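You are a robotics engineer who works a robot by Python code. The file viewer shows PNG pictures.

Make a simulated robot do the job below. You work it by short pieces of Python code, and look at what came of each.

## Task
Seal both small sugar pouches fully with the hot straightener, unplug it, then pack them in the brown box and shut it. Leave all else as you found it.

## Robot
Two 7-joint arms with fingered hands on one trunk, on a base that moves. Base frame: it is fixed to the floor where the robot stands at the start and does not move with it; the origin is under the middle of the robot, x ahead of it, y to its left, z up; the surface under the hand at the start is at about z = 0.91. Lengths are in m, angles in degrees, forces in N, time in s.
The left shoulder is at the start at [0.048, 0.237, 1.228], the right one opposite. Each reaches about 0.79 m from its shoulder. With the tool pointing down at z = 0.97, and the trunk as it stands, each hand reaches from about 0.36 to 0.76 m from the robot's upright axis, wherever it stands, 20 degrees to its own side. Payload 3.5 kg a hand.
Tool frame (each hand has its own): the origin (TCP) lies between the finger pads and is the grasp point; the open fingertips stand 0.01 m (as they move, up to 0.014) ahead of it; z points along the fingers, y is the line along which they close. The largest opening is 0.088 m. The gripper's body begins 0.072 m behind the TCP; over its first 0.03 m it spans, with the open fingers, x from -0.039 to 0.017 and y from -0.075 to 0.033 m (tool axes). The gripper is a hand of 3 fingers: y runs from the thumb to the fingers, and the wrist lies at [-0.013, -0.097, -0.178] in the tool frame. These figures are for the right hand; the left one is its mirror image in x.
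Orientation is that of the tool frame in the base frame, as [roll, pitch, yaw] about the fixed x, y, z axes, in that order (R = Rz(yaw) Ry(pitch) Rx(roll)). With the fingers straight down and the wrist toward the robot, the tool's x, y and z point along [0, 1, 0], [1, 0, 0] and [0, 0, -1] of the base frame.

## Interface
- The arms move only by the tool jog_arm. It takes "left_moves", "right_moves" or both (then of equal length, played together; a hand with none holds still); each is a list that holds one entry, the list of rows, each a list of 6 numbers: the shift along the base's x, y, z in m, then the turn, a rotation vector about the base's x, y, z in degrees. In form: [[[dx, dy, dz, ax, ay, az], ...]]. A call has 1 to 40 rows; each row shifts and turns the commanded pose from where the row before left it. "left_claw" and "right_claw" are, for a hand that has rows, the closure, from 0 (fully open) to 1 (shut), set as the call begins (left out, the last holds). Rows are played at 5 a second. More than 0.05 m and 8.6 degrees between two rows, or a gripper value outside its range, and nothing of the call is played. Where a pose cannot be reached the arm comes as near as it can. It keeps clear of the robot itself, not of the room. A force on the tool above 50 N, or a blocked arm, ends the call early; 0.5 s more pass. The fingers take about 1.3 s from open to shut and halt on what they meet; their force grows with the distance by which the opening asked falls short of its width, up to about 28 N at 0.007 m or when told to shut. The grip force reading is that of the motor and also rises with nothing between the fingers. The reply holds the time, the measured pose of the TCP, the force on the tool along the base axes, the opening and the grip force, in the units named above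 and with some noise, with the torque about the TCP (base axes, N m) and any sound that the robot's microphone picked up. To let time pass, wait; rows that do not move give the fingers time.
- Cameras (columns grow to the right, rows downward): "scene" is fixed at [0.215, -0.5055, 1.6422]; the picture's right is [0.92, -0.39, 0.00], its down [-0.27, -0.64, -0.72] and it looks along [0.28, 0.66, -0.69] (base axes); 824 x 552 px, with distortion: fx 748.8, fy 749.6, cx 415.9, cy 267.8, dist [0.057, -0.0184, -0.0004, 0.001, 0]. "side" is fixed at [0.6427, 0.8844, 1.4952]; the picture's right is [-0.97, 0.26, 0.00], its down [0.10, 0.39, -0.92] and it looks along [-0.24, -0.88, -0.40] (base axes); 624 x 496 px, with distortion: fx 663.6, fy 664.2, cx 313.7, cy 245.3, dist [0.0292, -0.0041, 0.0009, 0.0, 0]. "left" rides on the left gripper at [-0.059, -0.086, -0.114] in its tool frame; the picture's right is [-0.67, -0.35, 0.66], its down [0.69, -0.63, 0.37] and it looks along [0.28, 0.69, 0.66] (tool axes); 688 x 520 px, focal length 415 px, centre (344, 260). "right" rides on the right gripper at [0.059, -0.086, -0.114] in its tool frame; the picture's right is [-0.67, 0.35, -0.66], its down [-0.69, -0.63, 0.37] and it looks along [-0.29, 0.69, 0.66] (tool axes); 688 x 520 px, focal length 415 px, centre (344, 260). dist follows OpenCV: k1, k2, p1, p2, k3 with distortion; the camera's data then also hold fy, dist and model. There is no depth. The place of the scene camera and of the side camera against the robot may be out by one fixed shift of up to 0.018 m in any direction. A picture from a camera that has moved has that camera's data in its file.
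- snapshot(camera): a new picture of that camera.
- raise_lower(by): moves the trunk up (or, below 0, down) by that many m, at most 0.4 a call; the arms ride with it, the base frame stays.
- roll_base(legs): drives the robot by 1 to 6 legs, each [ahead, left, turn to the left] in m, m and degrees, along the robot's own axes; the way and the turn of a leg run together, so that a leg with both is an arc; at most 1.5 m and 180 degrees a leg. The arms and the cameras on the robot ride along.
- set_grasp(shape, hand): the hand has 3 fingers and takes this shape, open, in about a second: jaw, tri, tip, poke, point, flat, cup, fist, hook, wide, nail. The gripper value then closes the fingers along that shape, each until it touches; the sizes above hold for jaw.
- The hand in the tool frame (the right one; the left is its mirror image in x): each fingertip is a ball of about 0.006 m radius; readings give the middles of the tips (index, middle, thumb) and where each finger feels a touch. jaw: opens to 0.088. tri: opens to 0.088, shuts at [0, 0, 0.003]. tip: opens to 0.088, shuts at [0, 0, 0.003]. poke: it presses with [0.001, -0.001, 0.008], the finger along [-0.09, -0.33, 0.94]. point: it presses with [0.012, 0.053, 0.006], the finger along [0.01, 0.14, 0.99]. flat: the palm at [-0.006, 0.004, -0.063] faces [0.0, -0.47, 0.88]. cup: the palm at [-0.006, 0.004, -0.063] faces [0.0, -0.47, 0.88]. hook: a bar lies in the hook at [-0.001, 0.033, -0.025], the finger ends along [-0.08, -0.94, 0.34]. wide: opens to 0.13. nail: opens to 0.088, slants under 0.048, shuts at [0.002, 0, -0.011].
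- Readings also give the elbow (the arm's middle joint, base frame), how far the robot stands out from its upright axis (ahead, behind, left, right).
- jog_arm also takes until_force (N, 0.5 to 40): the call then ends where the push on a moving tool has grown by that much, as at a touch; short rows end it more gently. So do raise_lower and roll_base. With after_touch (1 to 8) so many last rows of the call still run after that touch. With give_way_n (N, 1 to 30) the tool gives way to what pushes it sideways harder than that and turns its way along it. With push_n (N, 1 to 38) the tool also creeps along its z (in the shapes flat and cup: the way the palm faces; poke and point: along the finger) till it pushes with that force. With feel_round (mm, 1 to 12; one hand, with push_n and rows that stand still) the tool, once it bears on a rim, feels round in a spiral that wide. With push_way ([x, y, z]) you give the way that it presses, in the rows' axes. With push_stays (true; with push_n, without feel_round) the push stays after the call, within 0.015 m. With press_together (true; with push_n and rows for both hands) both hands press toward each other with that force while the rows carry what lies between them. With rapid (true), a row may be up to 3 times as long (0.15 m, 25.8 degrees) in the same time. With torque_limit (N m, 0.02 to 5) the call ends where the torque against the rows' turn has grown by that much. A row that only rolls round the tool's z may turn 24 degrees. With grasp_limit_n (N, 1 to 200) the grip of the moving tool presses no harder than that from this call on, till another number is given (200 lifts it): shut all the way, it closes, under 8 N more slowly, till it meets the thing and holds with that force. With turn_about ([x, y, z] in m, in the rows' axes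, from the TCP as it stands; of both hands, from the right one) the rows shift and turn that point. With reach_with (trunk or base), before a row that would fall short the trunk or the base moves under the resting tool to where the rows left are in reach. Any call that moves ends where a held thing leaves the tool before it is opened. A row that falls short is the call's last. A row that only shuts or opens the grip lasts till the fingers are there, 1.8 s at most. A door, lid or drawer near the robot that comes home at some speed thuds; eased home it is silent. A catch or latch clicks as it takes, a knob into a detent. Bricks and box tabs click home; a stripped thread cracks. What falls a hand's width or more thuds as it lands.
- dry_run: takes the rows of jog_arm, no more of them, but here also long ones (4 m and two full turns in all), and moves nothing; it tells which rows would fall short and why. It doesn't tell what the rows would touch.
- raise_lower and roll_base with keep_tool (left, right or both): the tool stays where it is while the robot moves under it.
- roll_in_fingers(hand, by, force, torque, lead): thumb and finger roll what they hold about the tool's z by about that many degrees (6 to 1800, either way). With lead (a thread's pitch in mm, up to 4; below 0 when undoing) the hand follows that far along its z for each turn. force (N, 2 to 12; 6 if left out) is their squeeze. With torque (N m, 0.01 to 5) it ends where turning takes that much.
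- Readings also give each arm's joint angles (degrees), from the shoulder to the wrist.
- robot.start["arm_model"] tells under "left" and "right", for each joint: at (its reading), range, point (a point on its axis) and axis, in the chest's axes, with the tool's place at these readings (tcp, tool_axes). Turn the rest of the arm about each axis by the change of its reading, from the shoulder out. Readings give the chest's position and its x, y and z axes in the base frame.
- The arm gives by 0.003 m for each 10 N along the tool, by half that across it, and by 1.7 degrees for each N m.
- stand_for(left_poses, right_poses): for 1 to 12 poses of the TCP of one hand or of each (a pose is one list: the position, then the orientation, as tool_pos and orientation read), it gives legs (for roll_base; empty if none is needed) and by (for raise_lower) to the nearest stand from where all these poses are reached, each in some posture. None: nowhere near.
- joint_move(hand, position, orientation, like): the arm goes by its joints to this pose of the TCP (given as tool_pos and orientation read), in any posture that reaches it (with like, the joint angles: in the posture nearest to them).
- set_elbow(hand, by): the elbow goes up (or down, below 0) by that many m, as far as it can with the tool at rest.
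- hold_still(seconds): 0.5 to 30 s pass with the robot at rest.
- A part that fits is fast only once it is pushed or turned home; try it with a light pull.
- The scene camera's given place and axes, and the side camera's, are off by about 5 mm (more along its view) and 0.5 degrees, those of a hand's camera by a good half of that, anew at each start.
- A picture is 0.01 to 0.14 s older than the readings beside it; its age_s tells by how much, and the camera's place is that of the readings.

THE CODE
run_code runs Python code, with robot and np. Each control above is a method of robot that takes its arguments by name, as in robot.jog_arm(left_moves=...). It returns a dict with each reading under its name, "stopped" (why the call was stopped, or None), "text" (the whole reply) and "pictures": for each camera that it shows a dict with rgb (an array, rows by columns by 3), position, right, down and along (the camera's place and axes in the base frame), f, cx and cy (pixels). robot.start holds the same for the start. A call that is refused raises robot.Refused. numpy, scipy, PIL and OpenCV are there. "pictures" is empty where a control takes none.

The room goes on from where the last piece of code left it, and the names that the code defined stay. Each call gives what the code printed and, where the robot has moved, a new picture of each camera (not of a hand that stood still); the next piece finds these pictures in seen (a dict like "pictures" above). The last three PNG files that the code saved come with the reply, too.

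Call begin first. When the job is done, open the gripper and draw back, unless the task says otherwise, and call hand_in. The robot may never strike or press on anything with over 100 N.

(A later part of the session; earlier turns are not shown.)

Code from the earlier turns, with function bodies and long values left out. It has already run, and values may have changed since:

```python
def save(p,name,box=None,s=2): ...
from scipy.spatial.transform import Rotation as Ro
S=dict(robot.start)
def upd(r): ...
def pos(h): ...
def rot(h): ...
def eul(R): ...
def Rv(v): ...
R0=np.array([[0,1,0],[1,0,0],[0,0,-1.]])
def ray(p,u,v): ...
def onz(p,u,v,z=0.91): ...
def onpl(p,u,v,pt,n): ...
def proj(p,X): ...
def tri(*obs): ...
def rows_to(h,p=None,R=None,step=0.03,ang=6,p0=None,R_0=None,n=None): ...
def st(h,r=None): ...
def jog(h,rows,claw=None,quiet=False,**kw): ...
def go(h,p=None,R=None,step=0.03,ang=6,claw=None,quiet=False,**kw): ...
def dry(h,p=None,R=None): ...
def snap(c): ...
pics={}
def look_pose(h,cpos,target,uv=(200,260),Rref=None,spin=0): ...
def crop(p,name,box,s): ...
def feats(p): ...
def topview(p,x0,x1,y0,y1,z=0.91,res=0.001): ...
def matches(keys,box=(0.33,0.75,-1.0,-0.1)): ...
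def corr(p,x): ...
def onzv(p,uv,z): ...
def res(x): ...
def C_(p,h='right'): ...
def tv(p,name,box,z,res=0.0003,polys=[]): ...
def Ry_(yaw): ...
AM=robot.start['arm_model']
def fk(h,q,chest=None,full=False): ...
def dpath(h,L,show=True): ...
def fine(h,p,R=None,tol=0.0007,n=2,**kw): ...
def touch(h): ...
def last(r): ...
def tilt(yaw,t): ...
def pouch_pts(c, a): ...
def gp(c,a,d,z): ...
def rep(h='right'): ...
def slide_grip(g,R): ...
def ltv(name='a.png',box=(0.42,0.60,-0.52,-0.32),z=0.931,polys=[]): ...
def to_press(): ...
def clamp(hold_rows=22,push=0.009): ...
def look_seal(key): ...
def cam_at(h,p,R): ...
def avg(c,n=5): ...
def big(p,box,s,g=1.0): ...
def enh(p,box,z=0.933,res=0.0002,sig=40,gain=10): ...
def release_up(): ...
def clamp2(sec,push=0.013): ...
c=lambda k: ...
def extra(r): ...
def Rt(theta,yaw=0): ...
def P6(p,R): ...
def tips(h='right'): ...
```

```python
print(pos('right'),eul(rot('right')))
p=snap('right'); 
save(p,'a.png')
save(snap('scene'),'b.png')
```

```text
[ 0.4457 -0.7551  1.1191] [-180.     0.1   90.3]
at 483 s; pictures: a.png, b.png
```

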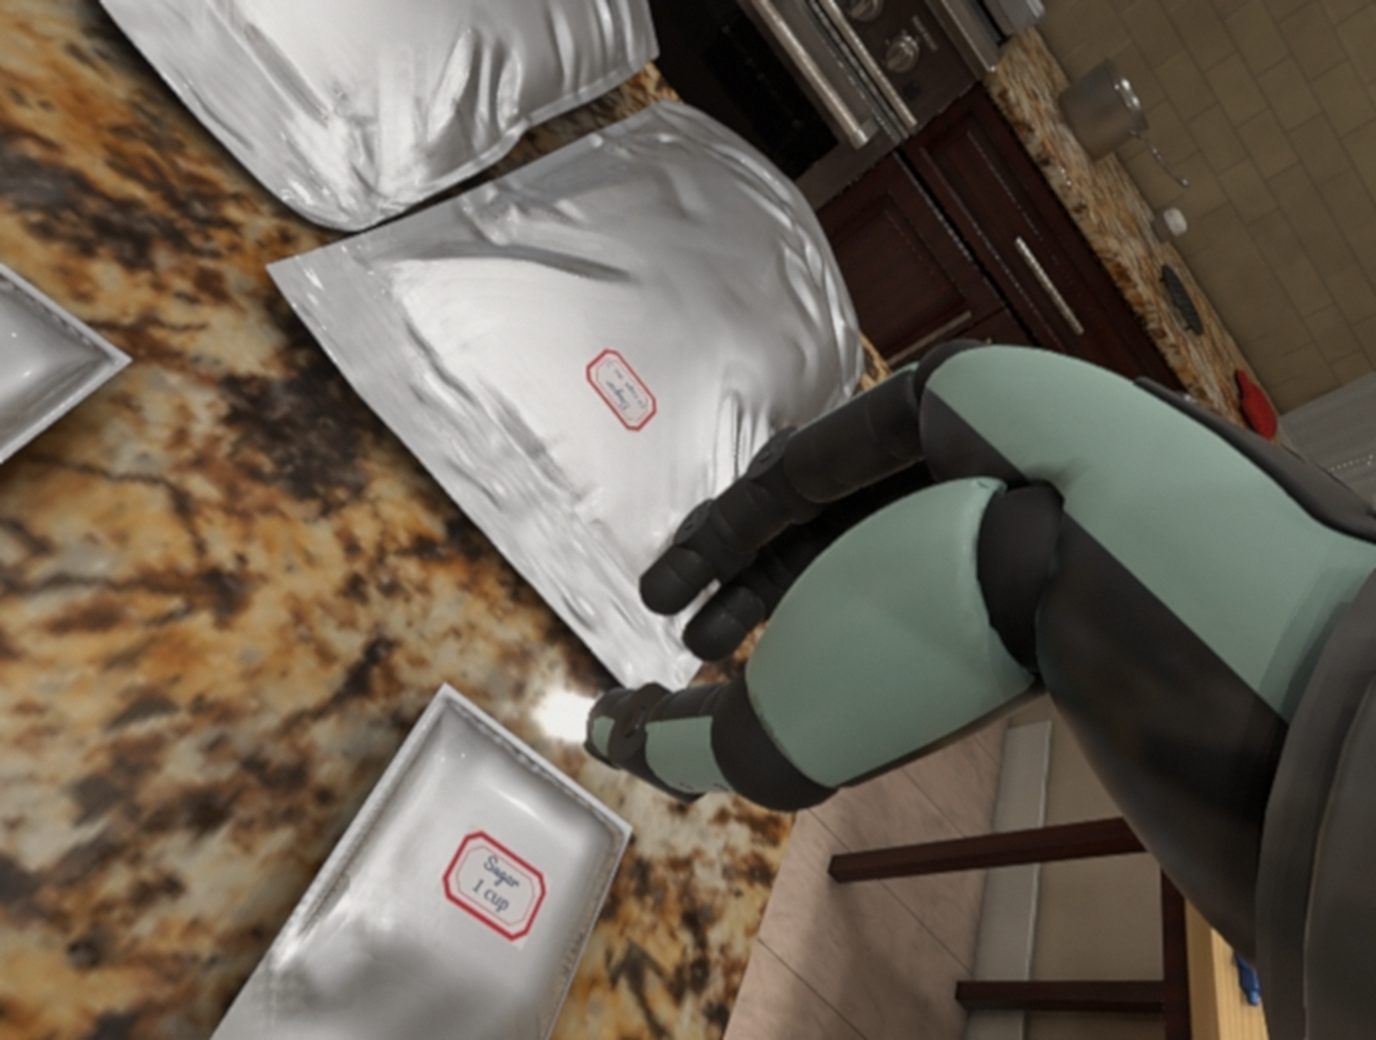

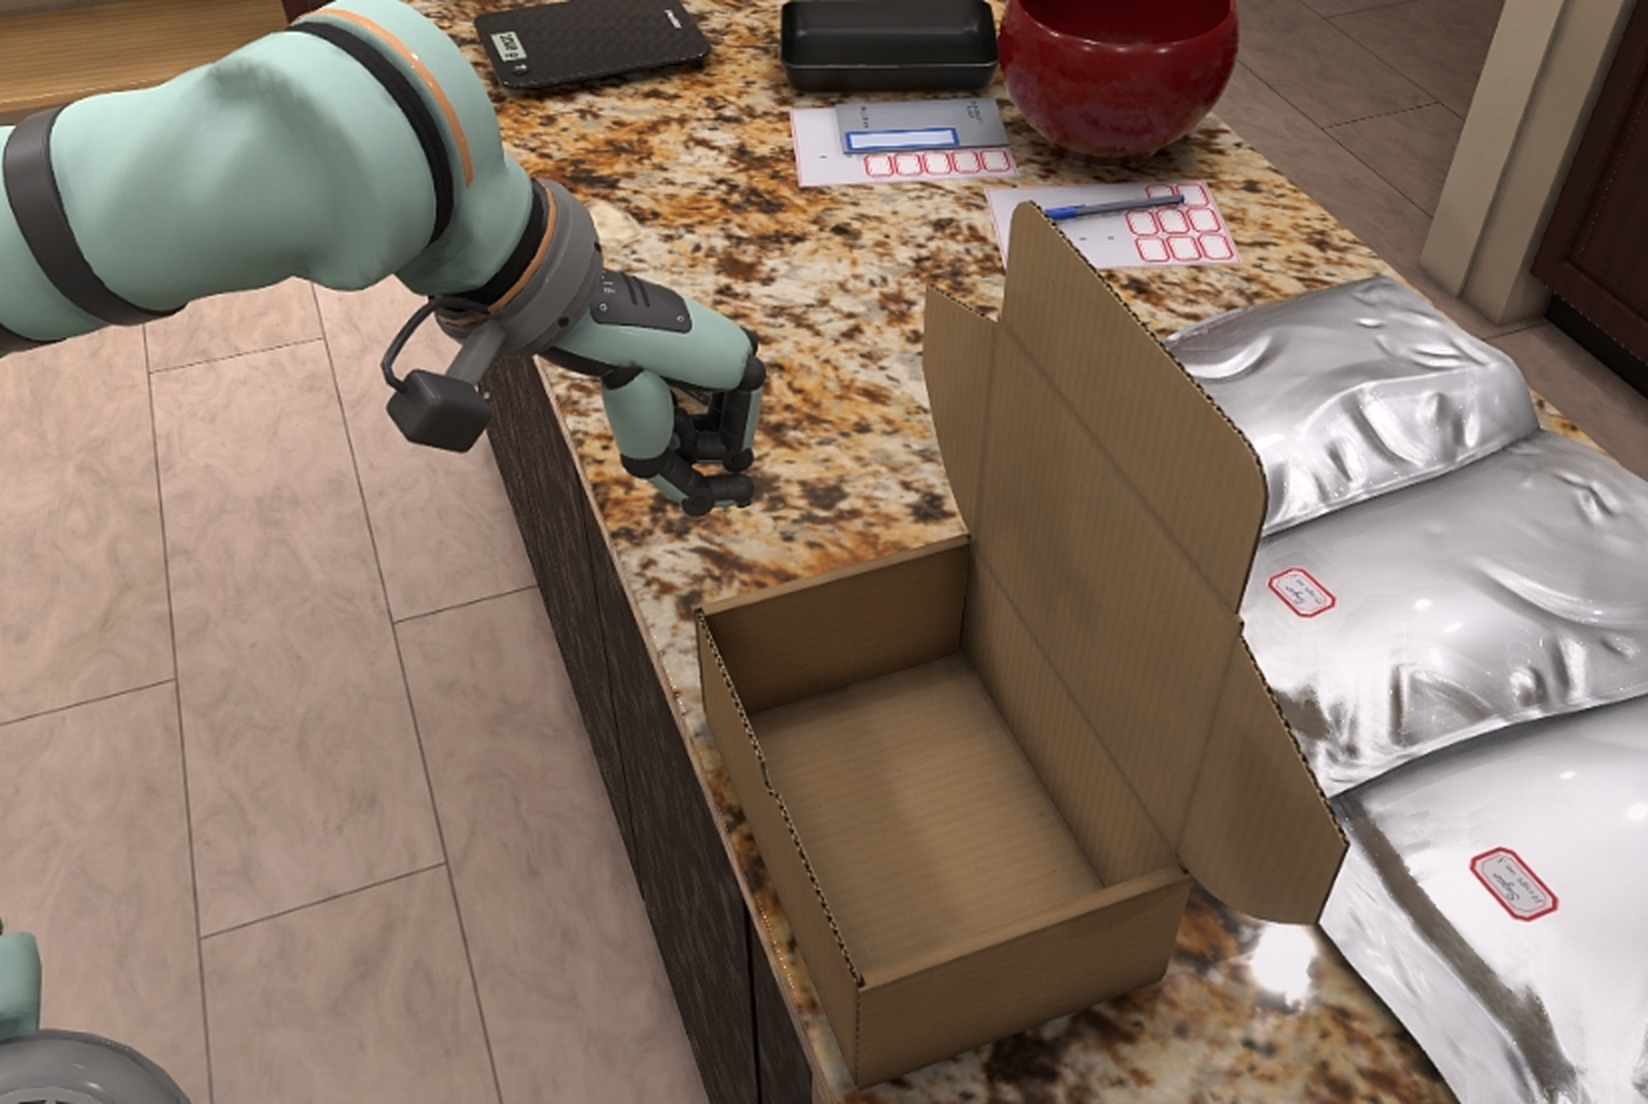

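```python
p,R=look_pose('right',(0.37,-0.60,1.21),(0.45,-0.56,0.93),uv=(190,230),Rref=R0)
print(p,eul(R))
print(dpath('right',[(p,R)]))
```

```text
[ 0.4164 -0.6399  1.0695] [-161.4768   -6.5318   93.342 ]
2 every row is in reach
{'stopped': None, 'text': 'every row is in reach\nright fingertips at the last pose, as now bent (base frame): [[0.429, -0.634, 1.063], [0.429, -0.647, 1.061], [0.4, -0.641, 1.072]]', 'every row is in reach': '', 'right fingertips at the last pose, as now bent (base frame)': [[0.429, -0.634, 1.063], [0.429, -0.647, 1.061], [0.4, -0.641, 1.072]], 'pictures': {}}
at 483 s; pictures: scene, side
```

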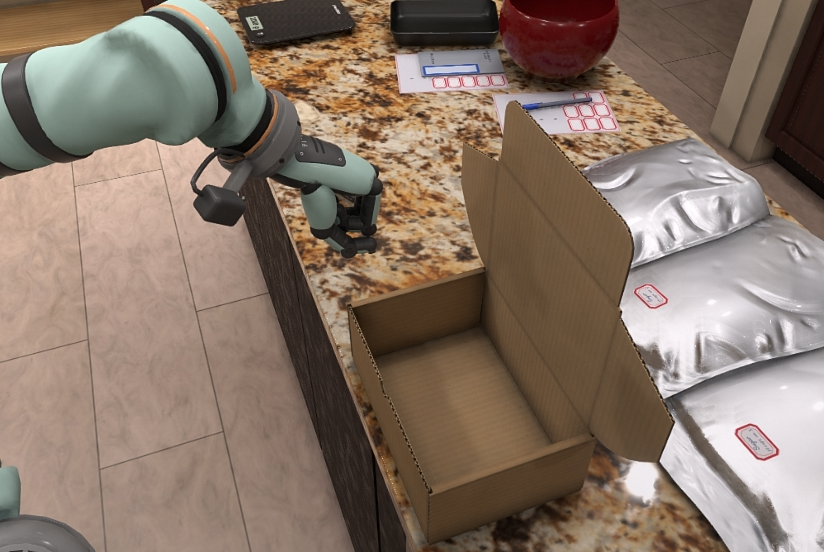

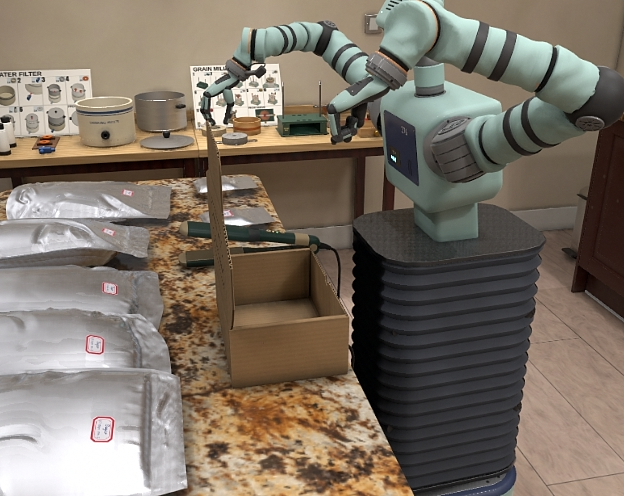

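```python
go('right',p,R)
pc=snap('right'); pics['p1a']=pc
tv(C_(pc),'a.png',(0.32,0.60,-0.68,-0.44),0.932,0.0003)
```

```text
right pos [ 0.4137 -0.6405  1.0693] ori [-161.5, -6.4, 93.4] F [0.2, -0.1, 1.1] T [-0.02, 0.0, 0.01] gap 0.0189 grip 0.1 t 485.0 stop None
at 485 s; pictures: scene, right, side, a.png
```

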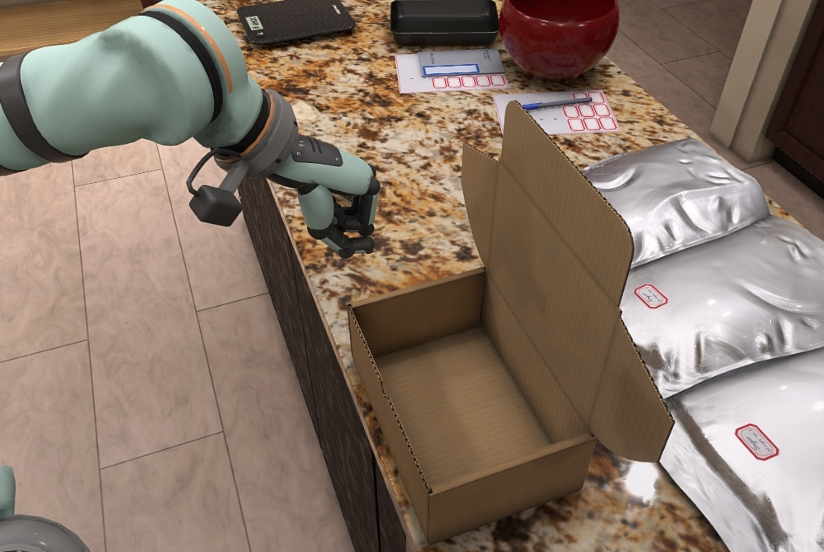

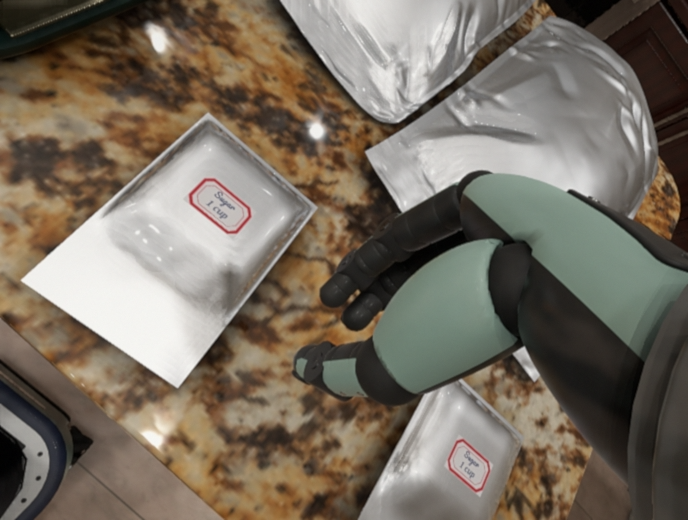

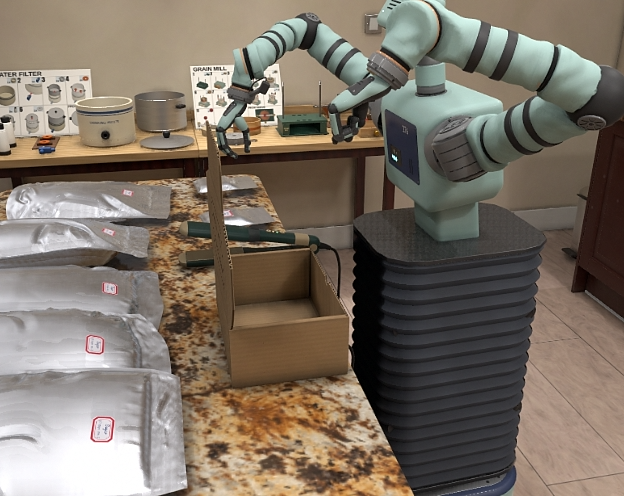

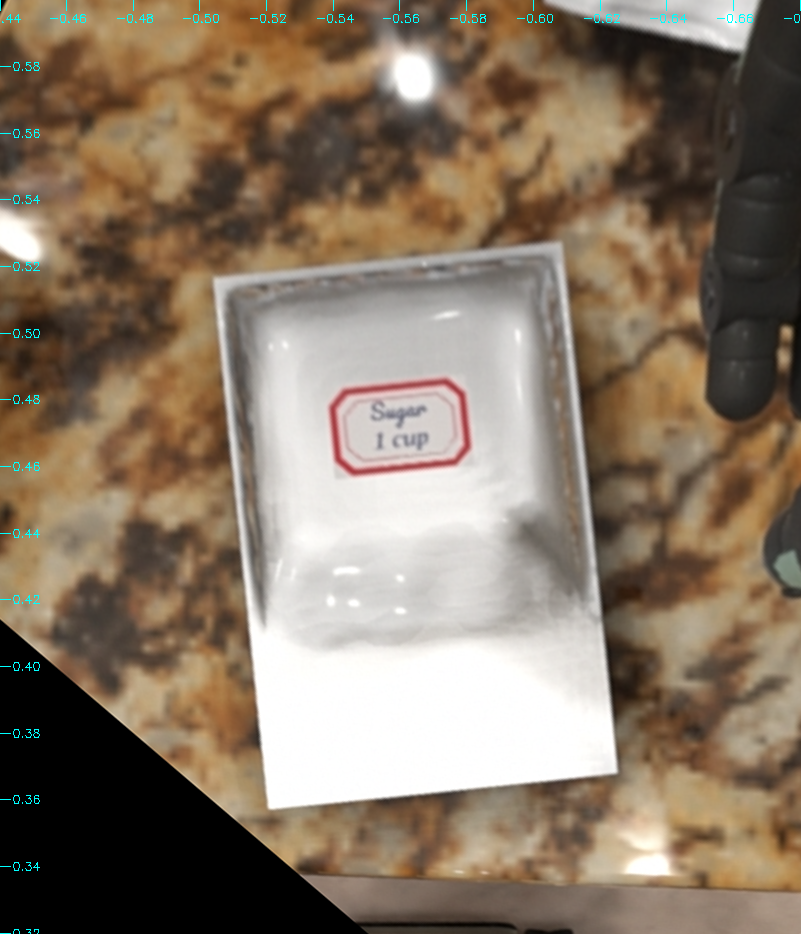

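```python
c=(0.5223,-0.5563); a=186
g=gp(c,a,0.062,0.922); print(g)
r=dpath('right',[([g[0],g[1],1.07],tilt(130,-2)),([g[0],g[1],1.02],tilt(a,-2)),(g,tilt(a,-2)),([0.47,-0.60,0.9225],tilt(140,-2)),([0.49,-0.58,0.9225],tilt(110,-2)),([0.510,-0.54,0.9225],tilt(88,-2)),([0.5118,-0.465,0.9235],tilt(88,-2))])
# swept outline
for (x,y,yaw) in [(g[0],g[1],186),(0.465,-0.585,160),(0.47,-0.60,140),(0.49,-0.58,110),(0.51,-0.54,88)]:
    cc=gp((x,y),yaw,-0.062,0)
    print(yaw,np.round(pouch_pts(cc,yaw),3).tolist())
```

```text
[np.float64(0.46063964248716704), np.float64(-0.5627807647225945), 0.922]
17 right hand would fall short: row 3, 4, 5, 6, 7, 8, 9, 10, 11, 12, 13, 14, 15, 16, 17 (row 3: joint 1, 2 at its end (1 is at the shoulder); short by 0.008 m and 4.0 degrees; another posture of the arm reaches the last pose; with reach_with the robot looks for a place from which the rows are in reach)
186 [[0.528, -0.609], [0.517, -0.504], [0.358, -0.521], [0.369, -0.625]]
160 [[0.505, -0.656], [0.541, -0.557], [0.391, -0.502], [0.355, -0.601]]
140 [[0.484, -0.68], [0.551, -0.6], [0.429, -0.497], [0.361, -0.577]]
110 [[0.462, -0.656], [0.561, -0.62], [0.506, -0.47], [0.407, -0.506]]
88 [[0.455, -0.6], [0.56, -0.604], [0.566, -0.444], [0.461, -0.44]]
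at 485 s; pictures: scene, side
```

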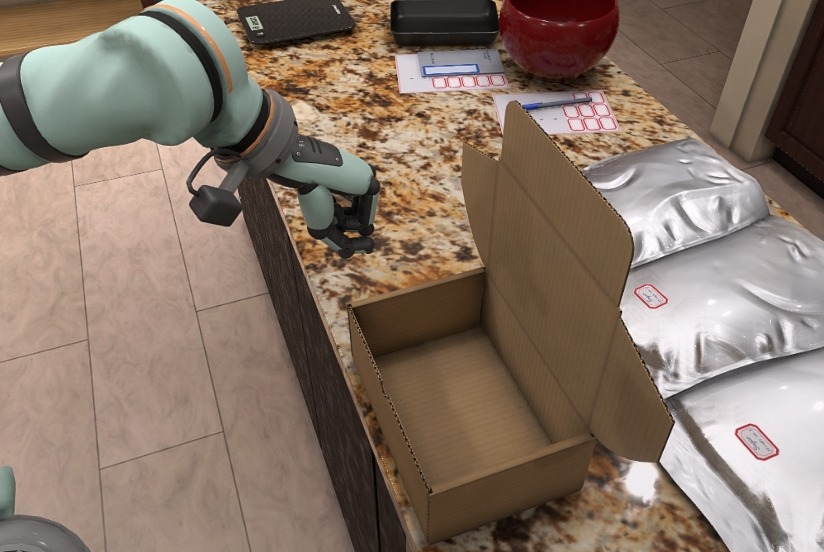

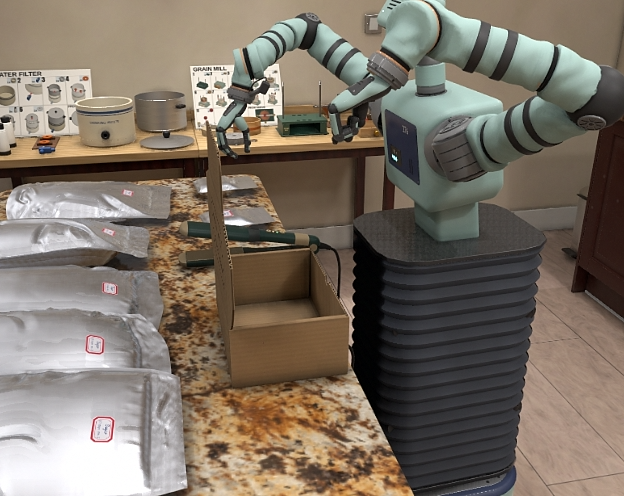

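```python
print([ (k,S[k]) for k in S if 'joint' in k or 'elbow' in k])
for j in robot.start['arm_model']['right']['joints'] if isinstance(robot.start['arm_model']['right'],dict) and 'joints' in robot.start['arm_model']['right'] else []: print(j)
r=upd(robot.set_elbow(hand='right',by=-0.25)); st('right')
print([ (k,S[k]) for k in S if 'joint' in k or 'elbow' in k])
path=[([g[0],g[1],1.07],tilt(130,-2)),([g[0],g[1],1.02],tilt(a,-2)),(g,tilt(a,-2)),([0.47,-0.60,0.9225],tilt(140,-2)),([0.49,-0.58,0.9225],tilt(110,-2)),([0.510,-0.54,0.9225],tilt(88,-2)),([0.5118,-0.465,0.9235],tilt(88,-2))]
r=dpath('right',path)
```

```text
[('left_joint angles', [73.6, 129.6, -37.5, 117.2, 141.3, -85.4, 46.3]), ('left_elbow', [-0.021, 0.0359, 1.3011]), ('right_joint angles', [-50.0, 141.3, 70.2, 110.1, 128.2, -71.8, 74.2]), ('right_elbow', [0.1894, -0.8868, 1.3157]), ("right joints allow a turn about the tool's z of", [20.0, -50.0]), ("left joints allow a turn about the tool's z of", [40.0, -100.0])]
right pos [ 0.4149 -0.6412  1.0697] ori [-161.6, -6.5, 93.4] F [0.3, -0.4, 0.7] T [-0.02, 0.0, 0.04] gap 0.0189 grip 0.0 t 485.9 stop None
[('left_joint angles', [73.7, 129.6, -36.8, 116.7, 142.0, -86.3, 46.4]), ('left_elbow', [-0.0199, 0.0357, 1.297]), ('right_joint angles', [-64.0, 139.6, 88.0, 110.0, 125.2, -81.7, 79.8]), ('right_elbow', [0.1964, -0.8958, 1.2795]), ("right joints allow a turn about the tool's z of", [20.0, -50.0]), ("left joints allow a turn about the tool's z of", [40.0, -100.0])]
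17 right hand would fall short: row 3, 4, 5, 6, 7, 8, 9, 10, 11, 12, 13, 14, 15, 16, 17 (row 3: joint 1, 2 at its end (1 is at the shoulder); short by 0.008 m and 3.0 degrees; another posture of the arm reaches the last pose; with reach_with the robot looks for a place from which the rows are in reach)
at 486 s; pictures: scene, side
```

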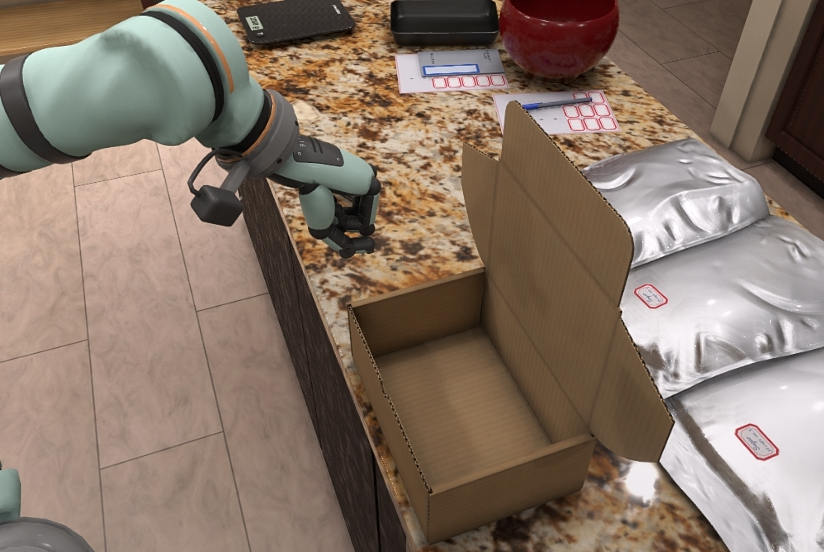

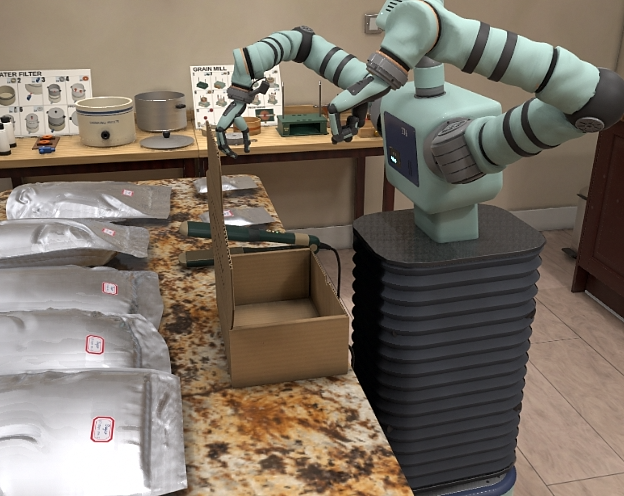

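```python
import json
print(json.dumps(robot.start['arm_model']['right']))
print([(k,S[k]) for k in S if 'chest' in k or 'trunk' in k or 'robot' in k or 'stands' in k])
print([ (k,robot.start[k]) for k in robot.start if 'joint angles' in k])
```

```text
{"at": [30.03, 64.6, -5.64, 129.88, 95.29, -116.72, 84.49], "range": [[-66.0, 170.0], [-23.0, 147.0], [-147.0, 147.0], [2.0, 144.0], [-164.0, 164.0], [-164.0, 164.0], [-172.0, 172.0]], "point": [[0.0368, -0.1715, 0.0013], [0.0467, -0.2381, 0.0039], [0.0774, -0.3173, -0.0268], [0.1749, -0.4966, -0.087], [0.2421, -0.4475, -0.0393], [0.3335, -0.3094, 0.0626], [0.3696, -0.3095, 0.0211]], "axis": [[-0.0008, -0.955, 0.2967], [-0.8645, -0.1484, -0.4801], [0.3395, -0.8769, -0.3402], [-0.2838, -0.4404, 0.8518], [0.4705, 0.7101, 0.5238], [0.9784, -0.0834, 0.189], [0.6568, -0.0013, -0.7541]], "slides": [false, false, false, false, false, false, false], "tcp": [0.4427, -0.297, -0.108], "tool_axes": [[0.0005, 1.0, -0.0013], [0.9975, -0.0004, 0.0707], [0.0707, -0.0014, -0.9975]]}
[('trunk travel left (down, up)', [-0.228, 0.226]), ('robot x, y, heading', [-0.0273, -0.4601, 0.1]), ('stands out', [0.497, 0.23, 0.569, 0.514]), ('chest position', [-0.0106, -0.4588, 1.1492]), ('chest axes', [[0.99, -0.0012, -0.1408], [0.0012, 1.0, -0.0004], [0.1408, 0.0002, 0.99]])]
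[('left_joint angles', [60.2, -3.0, 2.4, 101.0, 66.3, -164.0, 85.8]), ('right_joint angles', [30.0, 64.6, -5.6, 129.9, 95.3, -116.7, 84.5])]
at 486 s; pictures: none, as the robot has not moved
```

```python
from scipy.optimize import least_squares
def ik(h,p,R,q0,chest=None,w=0.002):
    rg=np.array(AM[h]['range']); q0=np.clip(np.array(q0,float),rg[:,0]+1.01,rg[:,1]-1.01)
    def f(q):
        pp,RR=fk(h,q,chest)
        return np.r_[(pp-np.array(p))*100,Ro.from_matrix(RR@R.T).as_rotvec()*20,(q-q0)*w]
    s=least_squares(f,q0,bounds=(rg[:,0]+1,rg[:,1]-1),max_nfev=60)
    e=f(s.x); return s.x,np.linalg.norm(e[:3])/100,np.degrees(np.linalg.norm(e[3:6])/20)
def margin(h,q):
    rg=np.array(AM[h]['range']); return np.min(np.minimum(q-rg[:,0],rg[:,1]-q))
import time; t0=time.time()
for q0 in [[30,64.6,-5.6,129.9,95.3,-116.7,84.5],[60,100,-30,110,140,-85,46],[80,60,-30,100,100,-100,46],[110,100,-60,100,100,-100,20]]:
    q=q0
    print('--')
    for P_,R_ in [([0.46,-0.6,1.08],Ry_(90)),([g[0],g[1],1.07],tilt(130,-2)),([g[0],g[1],1.02],tilt(160,-2)),([g[0],g[1],1.02],tilt(a,-2)),(g,tilt(a,-2)),([0.510,-0.54,0.9225],tilt(88,-2))]:
        q,e1,e2=ik('right',P_,R_,q); print(np.round(q),round(e1,4),round(e2,1),round(margin('right',q)),np.round(fk('right',q,full=True)[2][3],2))
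print(time.time()-t0)
```

```text
--
[  75.   53.  -36.  120.  108. -135.  117.] 0.0 0.0 24 [ 0.3  -0.86  1.13]
[  62.   37.  -17.  116.  105. -126.   65.] 0.0 0.0 28 [ 0.3  -0.82  1.04]
[  54.   28.   -9.  106.  114. -128.   30.] 0.0 0.0 36 [ 0.28 -0.79  0.99]
[  60.   28.  -11.   94.  133. -137.   11.] 0.0 0.0 27 [ 0.3  -0.78  1.01]
[  48.   19.   -7.   93.  119. -136.   -1.] 0.0 0.0 28 [ 0.26 -0.76  0.95]
[  43.    5.  -17.  106.   43. -129.   75.] 0.0 0.0 28 [ 0.23 -0.68  0.91]
--
[  89.   64.  -55.  121.  104. -112.  111.] 0.0 0.0 23 [ 0.28 -0.88  1.2 ]
[ 74.  58. -39. 116. 102. -94.  59.] 0.0 0.0 28 [ 0.28 -0.88  1.13]
[ 62.  50. -31. 107. 114. -94.  18.] 0.0 0.0 37 [ 0.28 -0.87  1.07]
[  66.   45.  -31.   94.  133. -108.   -6.] 0.0 0.0 31 [ 0.3  -0.84  1.07]
[  54.   40.  -31.   93.  121. -102.  -16.] 0.0 0.0 43 [ 0.27 -0.84  1.01]
[  46.   12.  -23.  106.   51. -128.   84.] 0.0 0.0 35 [ 0.25 -0.72  0.93]
--
[  87.   63.  -53.  121.  104. -114.  112.] 0.0 0.0 23 [ 0.28 -0.88  1.19]
[ 72.  56. -36. 116. 102. -98.  59.] 0.0 0.0 28 [ 0.29 -0.88  1.12]
[ 61.  48. -28. 107. 113. -98.  19.] 0.0 0.0 37 [ 0.28 -0.86  1.06]
[  65.   43.  -28.   94.  132. -111.   -4.] 0.0 0.0 32 [ 0.3  -0.84  1.06]
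[  53.   37.  -28.   93.  120. -106.  -14.] 0.0 0.0 44 [ 0.27 -0.83  1.  ]
[  45.   11.  -21.  106.   49. -129.   82.] 0.0 0.0 34 [ 0.24 -0.71  0.92]
--
[105.  69. -76. 122. 101. -95. 108.] 0.0 0.0 22 [ 0.26 -0.88  1.26]
[ 91.  68. -63. 117. 102. -73.  55.] 0.0 0.0 27 [ 0.27 -0.9   1.21]
[ 76.  63. -54. 108. 117. -71.   9.] 0.0 0.0 36 [ 0.27 -0.89  1.15]
[ 76.  55. -50.  95. 137. -89. -18.] 0.0 0.0 27 [ 0.29 -0.87  1.13]
[ 65.  51. -51.  94. 127. -82. -26.] 0.0 0.0 37 [ 0.28 -0.87  1.08]
[  59.   34.  -45.  107.   66. -117.  103.] 0.0 0.0 37 [ 0.29 -0.8   1.01]
3.5750038623809814
at 486 s; pictures: none, as the robot has not moved
```

```python
go('right',[0.44,-0.72,1.15],R0)
qa=np.array(S['right_joint angles'])
qb,e1,e2=ik('right',[0.46,-0.72,1.15],R0,[105,69,-76,122,101,-95,108]); print(qa,qb,e1,e2)
for s in np.linspace(0,1,9):
    pp,RR,pts=fk('right',qa+(qb-qa)*s,full=True); print(np.round(pp,2),np.round(pts[3],2),np.round(pts[5],2))
```

```text
right pos [ 0.4385 -0.7196  1.1504] ori [180.0, -0.2, 90.1] F [-0.7, 0.0, -0.9] T [0.03, 0.02, -0.03] gap 0.0189 grip 0.1 t 487.3 stop None
[-44.1 127.8  75.5 113.  116.3 -80.6  76.8] [104.2698  88.904  -69.6801 116.6989 113.1358 -91.8143  81.9964] 3.7305100793697984e-06 0.001877161927662942
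[ 0.43 -0.72  1.15] [ 0.13 -0.93  1.31] [ 0.34 -0.73  1.33]
[ 0.43 -0.77  1.17] [ 0.1  -0.94  1.31] [ 0.32 -0.77  1.34]
[ 0.42 -0.81  1.18] [ 0.07 -0.95  1.3 ] [ 0.31 -0.8   1.35]
[ 0.42 -0.84  1.18] [ 0.06 -0.97  1.28] [ 0.31 -0.83  1.34]
[ 0.43 -0.84  1.16] [ 0.07 -0.98  1.25] [ 0.31 -0.84  1.33]
[ 0.44 -0.83  1.15] [ 0.09 -0.98  1.24] [ 0.33 -0.84  1.32]
[ 0.45 -0.79  1.14] [ 0.12 -0.98  1.23] [ 0.34 -0.82  1.32]
[ 0.46 -0.75  1.14] [ 0.15 -0.96  1.24] [ 0.36 -0.78  1.32]
[ 0.46 -0.72  1.15] [ 0.18 -0.94  1.27] [ 0.36 -0.73  1.33]
at 487 s; pictures: scene, right, side
```

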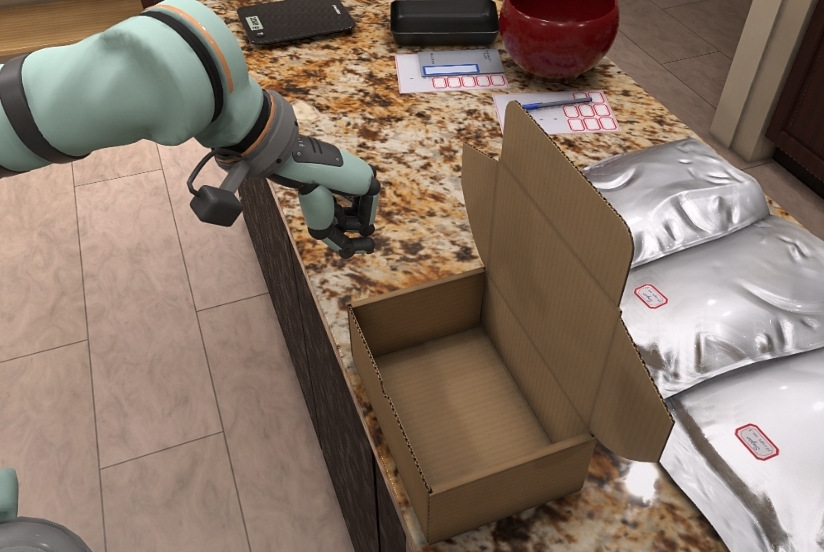

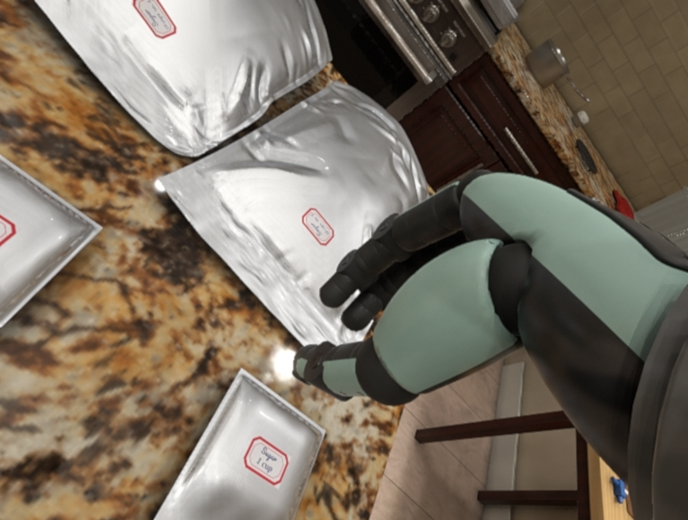

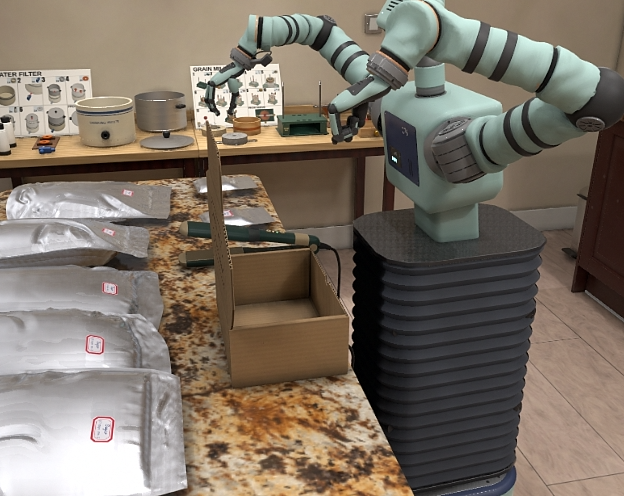

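```python
r=upd(robot.joint_move(hand='right',position=[0.46,-0.72,1.15],orientation=[180,0,90],like=[float(x) for x in qb])); st('right'); print(S['right_joint angles'])
r=dpath('right',path)
```

```text
right pos [ 0.4598 -0.7195  1.1502] ori [180.0, 0.1, 89.7] F [0.1, 0.0, 0.6] T [0.0, -0.02, 0.01] gap 0.0189 grip 0.1 t 491.1 stop None
[103.6, 88.8, -68.0, 117.5, 113.6, -93.5, 83.6]
17 every row is in reach
at 491 s; pictures: scene, right, side
```

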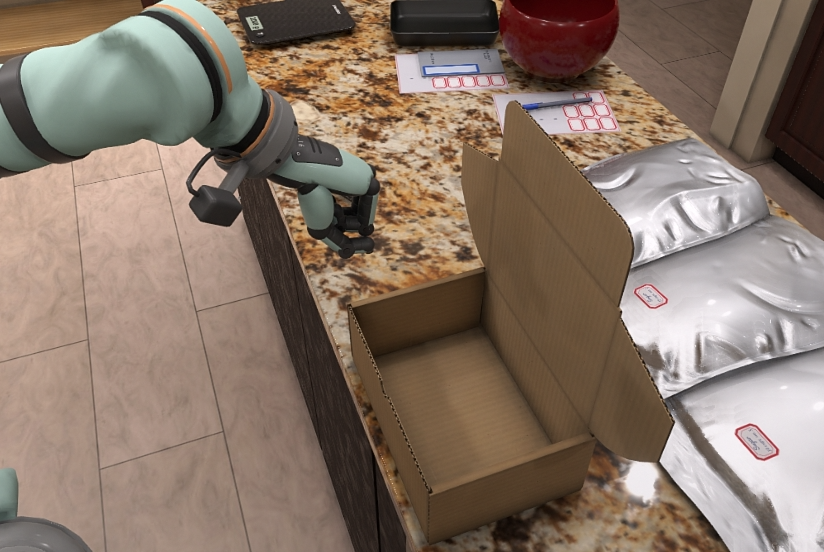

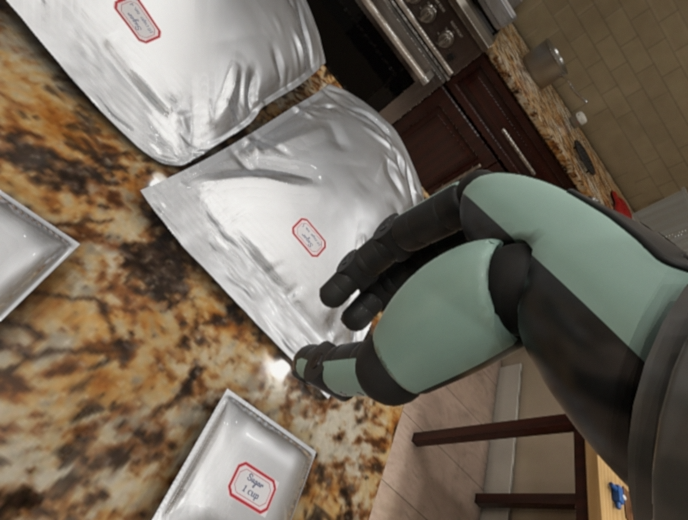

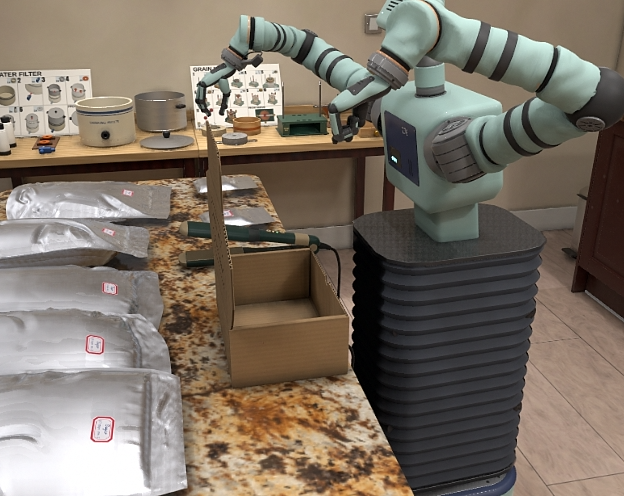

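```python
upd(robot.set_grasp(shape='wide',hand='right'))
go('right',[g[0],g[1]-0.03,1.07],tilt(130,-2),quiet=True)
go('right',[g[0],g[1],1.02],tilt(a,-2))
go('right',[g[0],g[1],0.98],tilt(a,-2))
print(S['right_joint angles'])
```

```text
right pos [ 0.4613 -0.5625  1.0179] ori [177.9, -0.2, -173.9] F [-0.6, -0.8, -0.1] T [-0.02, 0.02, 0.0] gap 0.1301 grip 0.1 t 496.4 stop None
right pos [ 0.4622 -0.561   0.9791] ori [178.1, 0.1, -173.9] F [0.2, 0.0, -0.3] T [-0.02, -0.03, -0.01] gap 0.1301 grip 0.1 t 497.2 stop None
[74.5, 56.3, -56.2, 95.7, 134.3, -80.5, -24.0]
at 497 s; pictures: scene, right, side
```

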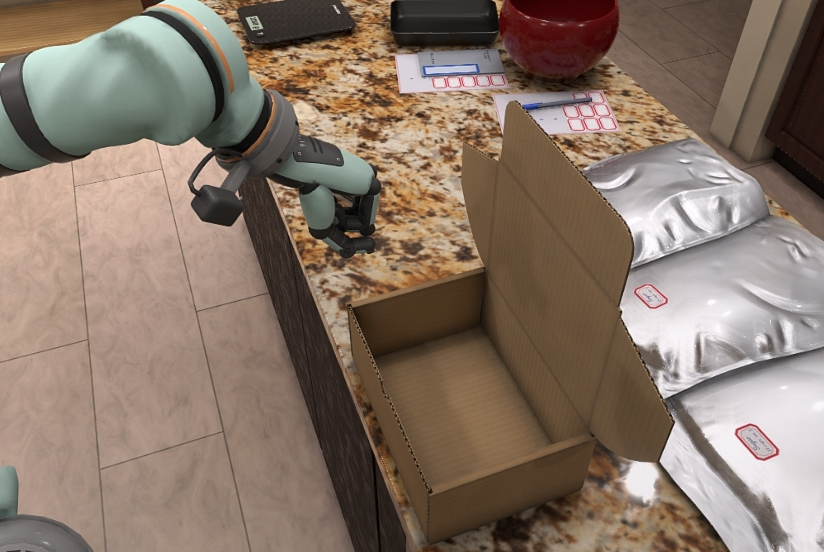

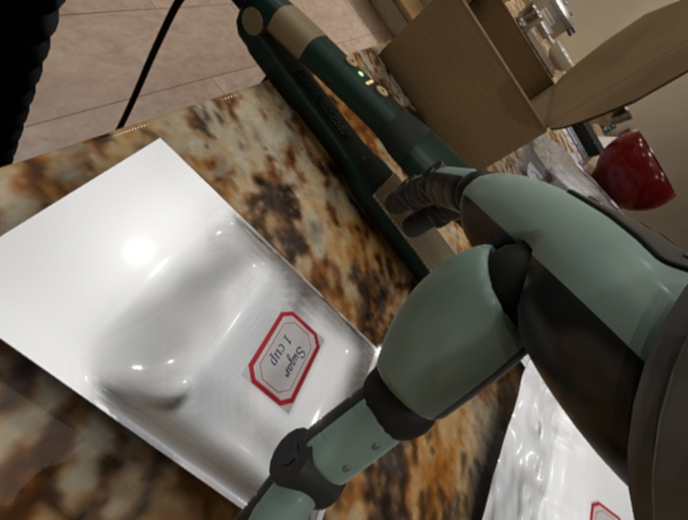

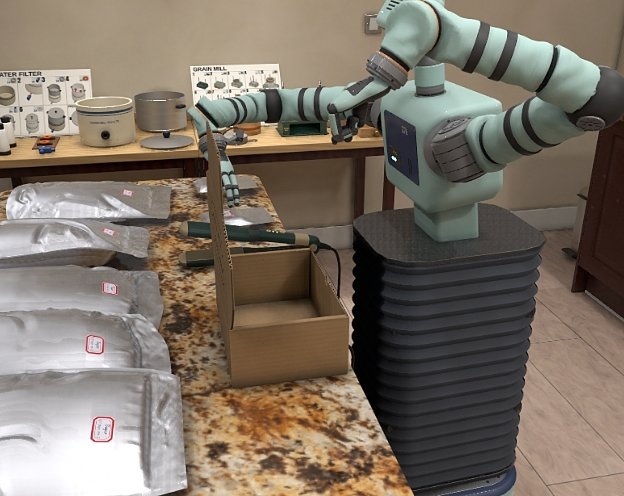

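```python
slide_grip(g,tilt(a,-2))
go('right',[0.465,-0.585,0.9225],tilt(160,-2),step=0.008,ang=3)
go('right',[0.47,-0.60,0.9225],tilt(140,-2),step=0.008,ang=3)
go('right',[0.49,-0.58,0.9225],tilt(110,-2),step=0.008,ang=3)
go('right',[0.510,-0.545,0.9225],tilt(88,-2),step=0.008,ang=3)
print(S['right_joint angles'])
pc=snap('right'); tv(C_(pc),'a.png',(0.42,0.62,-0.62,-0.32),0.932,0.0003)
```

```text
right pos [ 0.4603 -0.5632  0.9466] ori [178.0, -0.4, -174.5] F [-0.1, 0.0, 0.1] T [0.0, -0.03, -0.01] gap 0.1301 grip 0.0 t 498.8 stop None
right pos [ 0.4596 -0.5629  0.9232] ori [177.8, 0.2, -173.9] F [0.1, -0.4, -0.3] T [-0.01, 0.0, 0.0] gap 0.1301 grip 0.0 t 500.2 stop None
right pos [ 0.4602 -0.563   0.9238] ori [177.7, 0.2, -173.9] F [0.6, 0.2, 2.7] T [0.01, 0.05, 0.0] gap 0.0991 grip 7.4 t 504.8 stop None
    [0.2, -0.23, 2.73] [[0.0047, 0.0575, -0.0006], [-0.0084, 0.0534, 0.0018], [-0.0003, -0.0588, -0.0022]] [[0.0057, 0.0526, -0.0059], [-0.0085, 0.0525, -0.0053], [0.0005, -0.0527, -0.0099]]
right pos [ 0.4652 -0.5847  0.9232] ori [177.8, 0.1, 160.0] F [-0.6, 1.5, 2.3] T [-0.02, -0.01, 0.0] gap 0.1004 grip 8.3 t 507.0 stop None
right pos [ 0.4684 -0.5988  0.9236] ori [178.2, -0.2, 140.3] F [0.4, 1.9, 3.5] T [0.02, -0.02, 0.05] gap 0.1004 grip 8.3 t 508.7 stop None
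right pos [ 0.4902 -0.5828  0.922 ] ori [178.0, 0.1, 109.9] F [-1.7, -2.2, 6.6] T [0.04, 0.0, 0.1] gap 0.1 grip 8.0 t 511.3 stop None
right pos [ 0.5098 -0.5441  0.9223] ori [178.0, 0.1, 87.9] F [-0.7, -1.2, 4.4] T [0.01, 0.0, 0.03] gap 0.1 grip 8.4 t 513.2 stop None
[76.4, 45.7, -67.8, 108.6, 71.7, -100.2, 112.5]
at 513 s; pictures: scene, right, side, a.png
```

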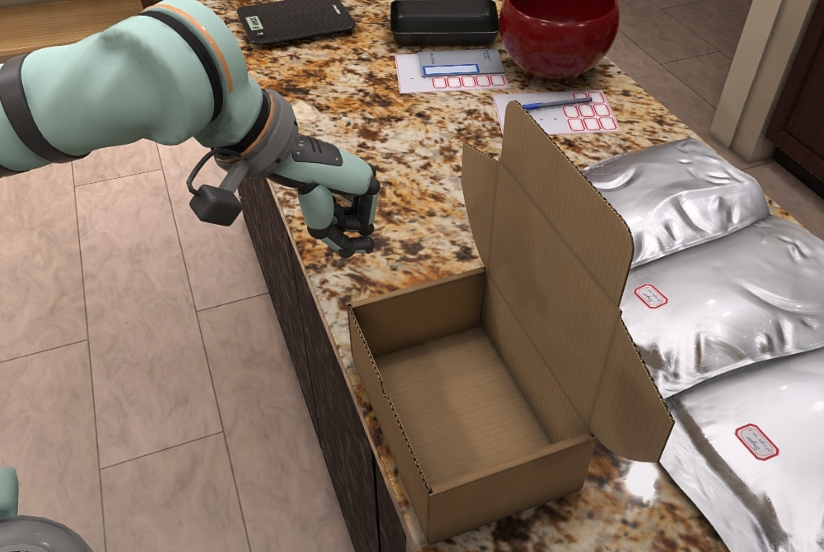

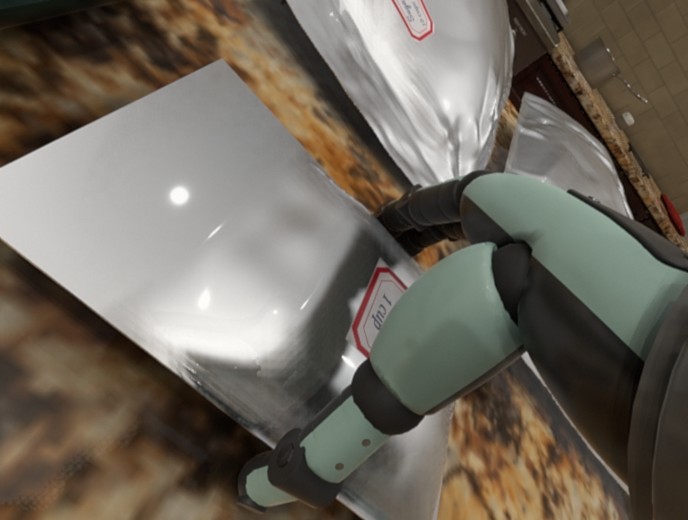

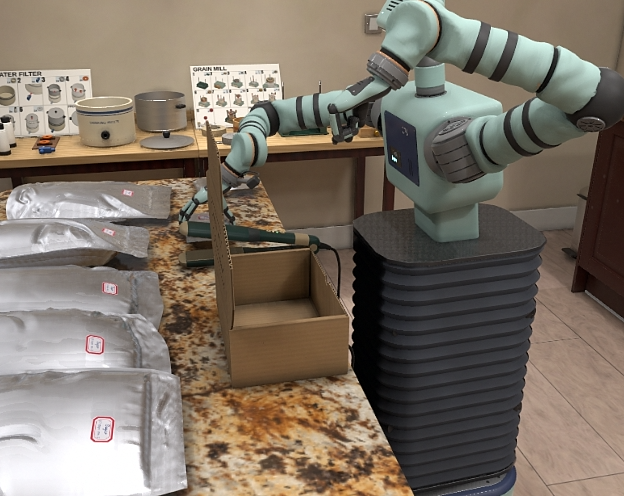

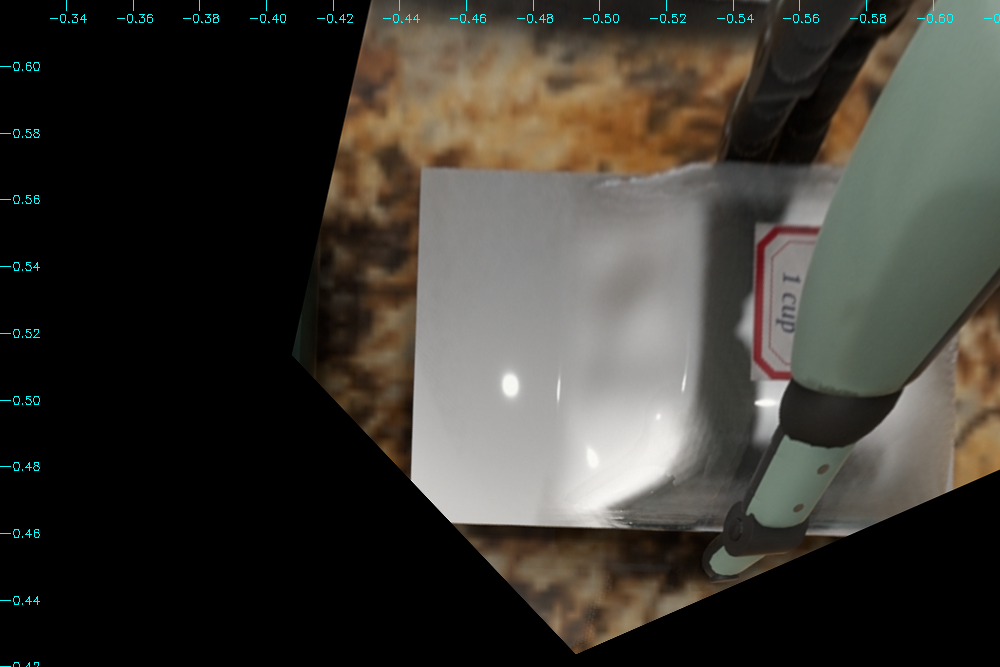

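```python
RL=Ro.from_euler('xyz',[170.6,0,46.4],degrees=True).as_matrix()
r=dpath('left',[([0.42,-0.18,1.12],RL),([0.473,-0.227,1.051],RL)])
print(S['left_joint angles'])
```

```text
4 every row is in reach
[73.8, 129.6, -37.2, 116.9, 141.8, -86.0, 46.4]
at 513 s; pictures: scene, side
```

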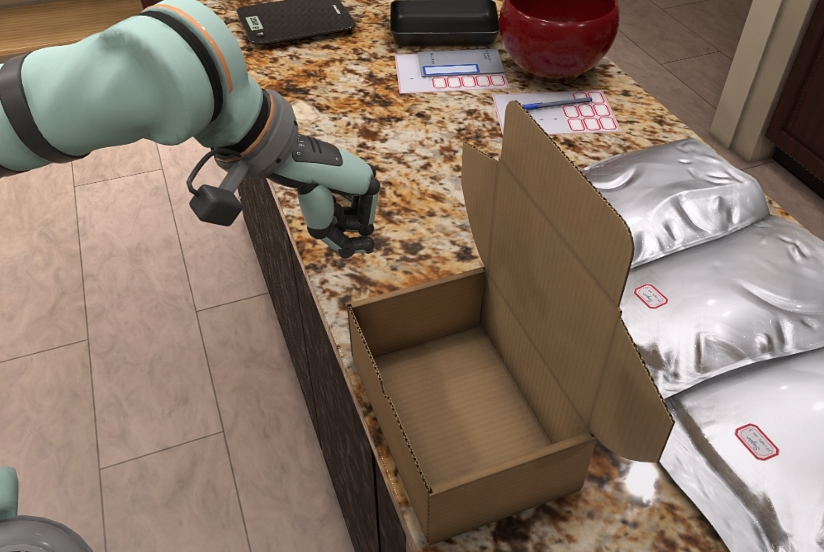

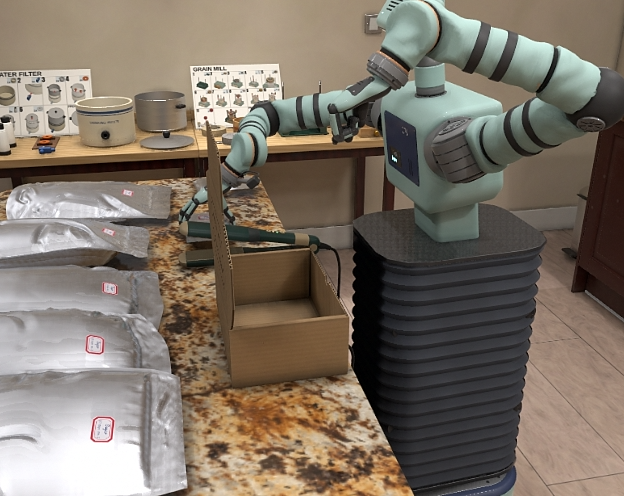

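```python
go('left',[0.42,-0.18,1.12],RL,quiet=True); go('left',[0.473,-0.227,1.051],RL,step=0.015,until_force=4)
go('right',[0.5105,-0.515,0.9225],tilt(88,-2),step=0.008,ang=3)
pl=ltv()
save(pl,'b.png')
```

```text
left pos [ 0.4748 -0.2263  1.0506] ori [170.7, 0.0, 46.4] F [0.1, 0.8, 0.8] T [-0.02, 0.02, 0.0] gap 0.0001 grip 0.1 t 519.6 stop None
right pos [ 0.5106 -0.5166  0.9216] ori [177.8, 0.0, 87.8] F [0.0, -2.8, 6.1] T [0.06, -0.04, -0.02] gap 0.0988 grip 7.9 t 520.8 stop None
at 521 s; pictures: scene, right, left, side, a.png, b.png
```

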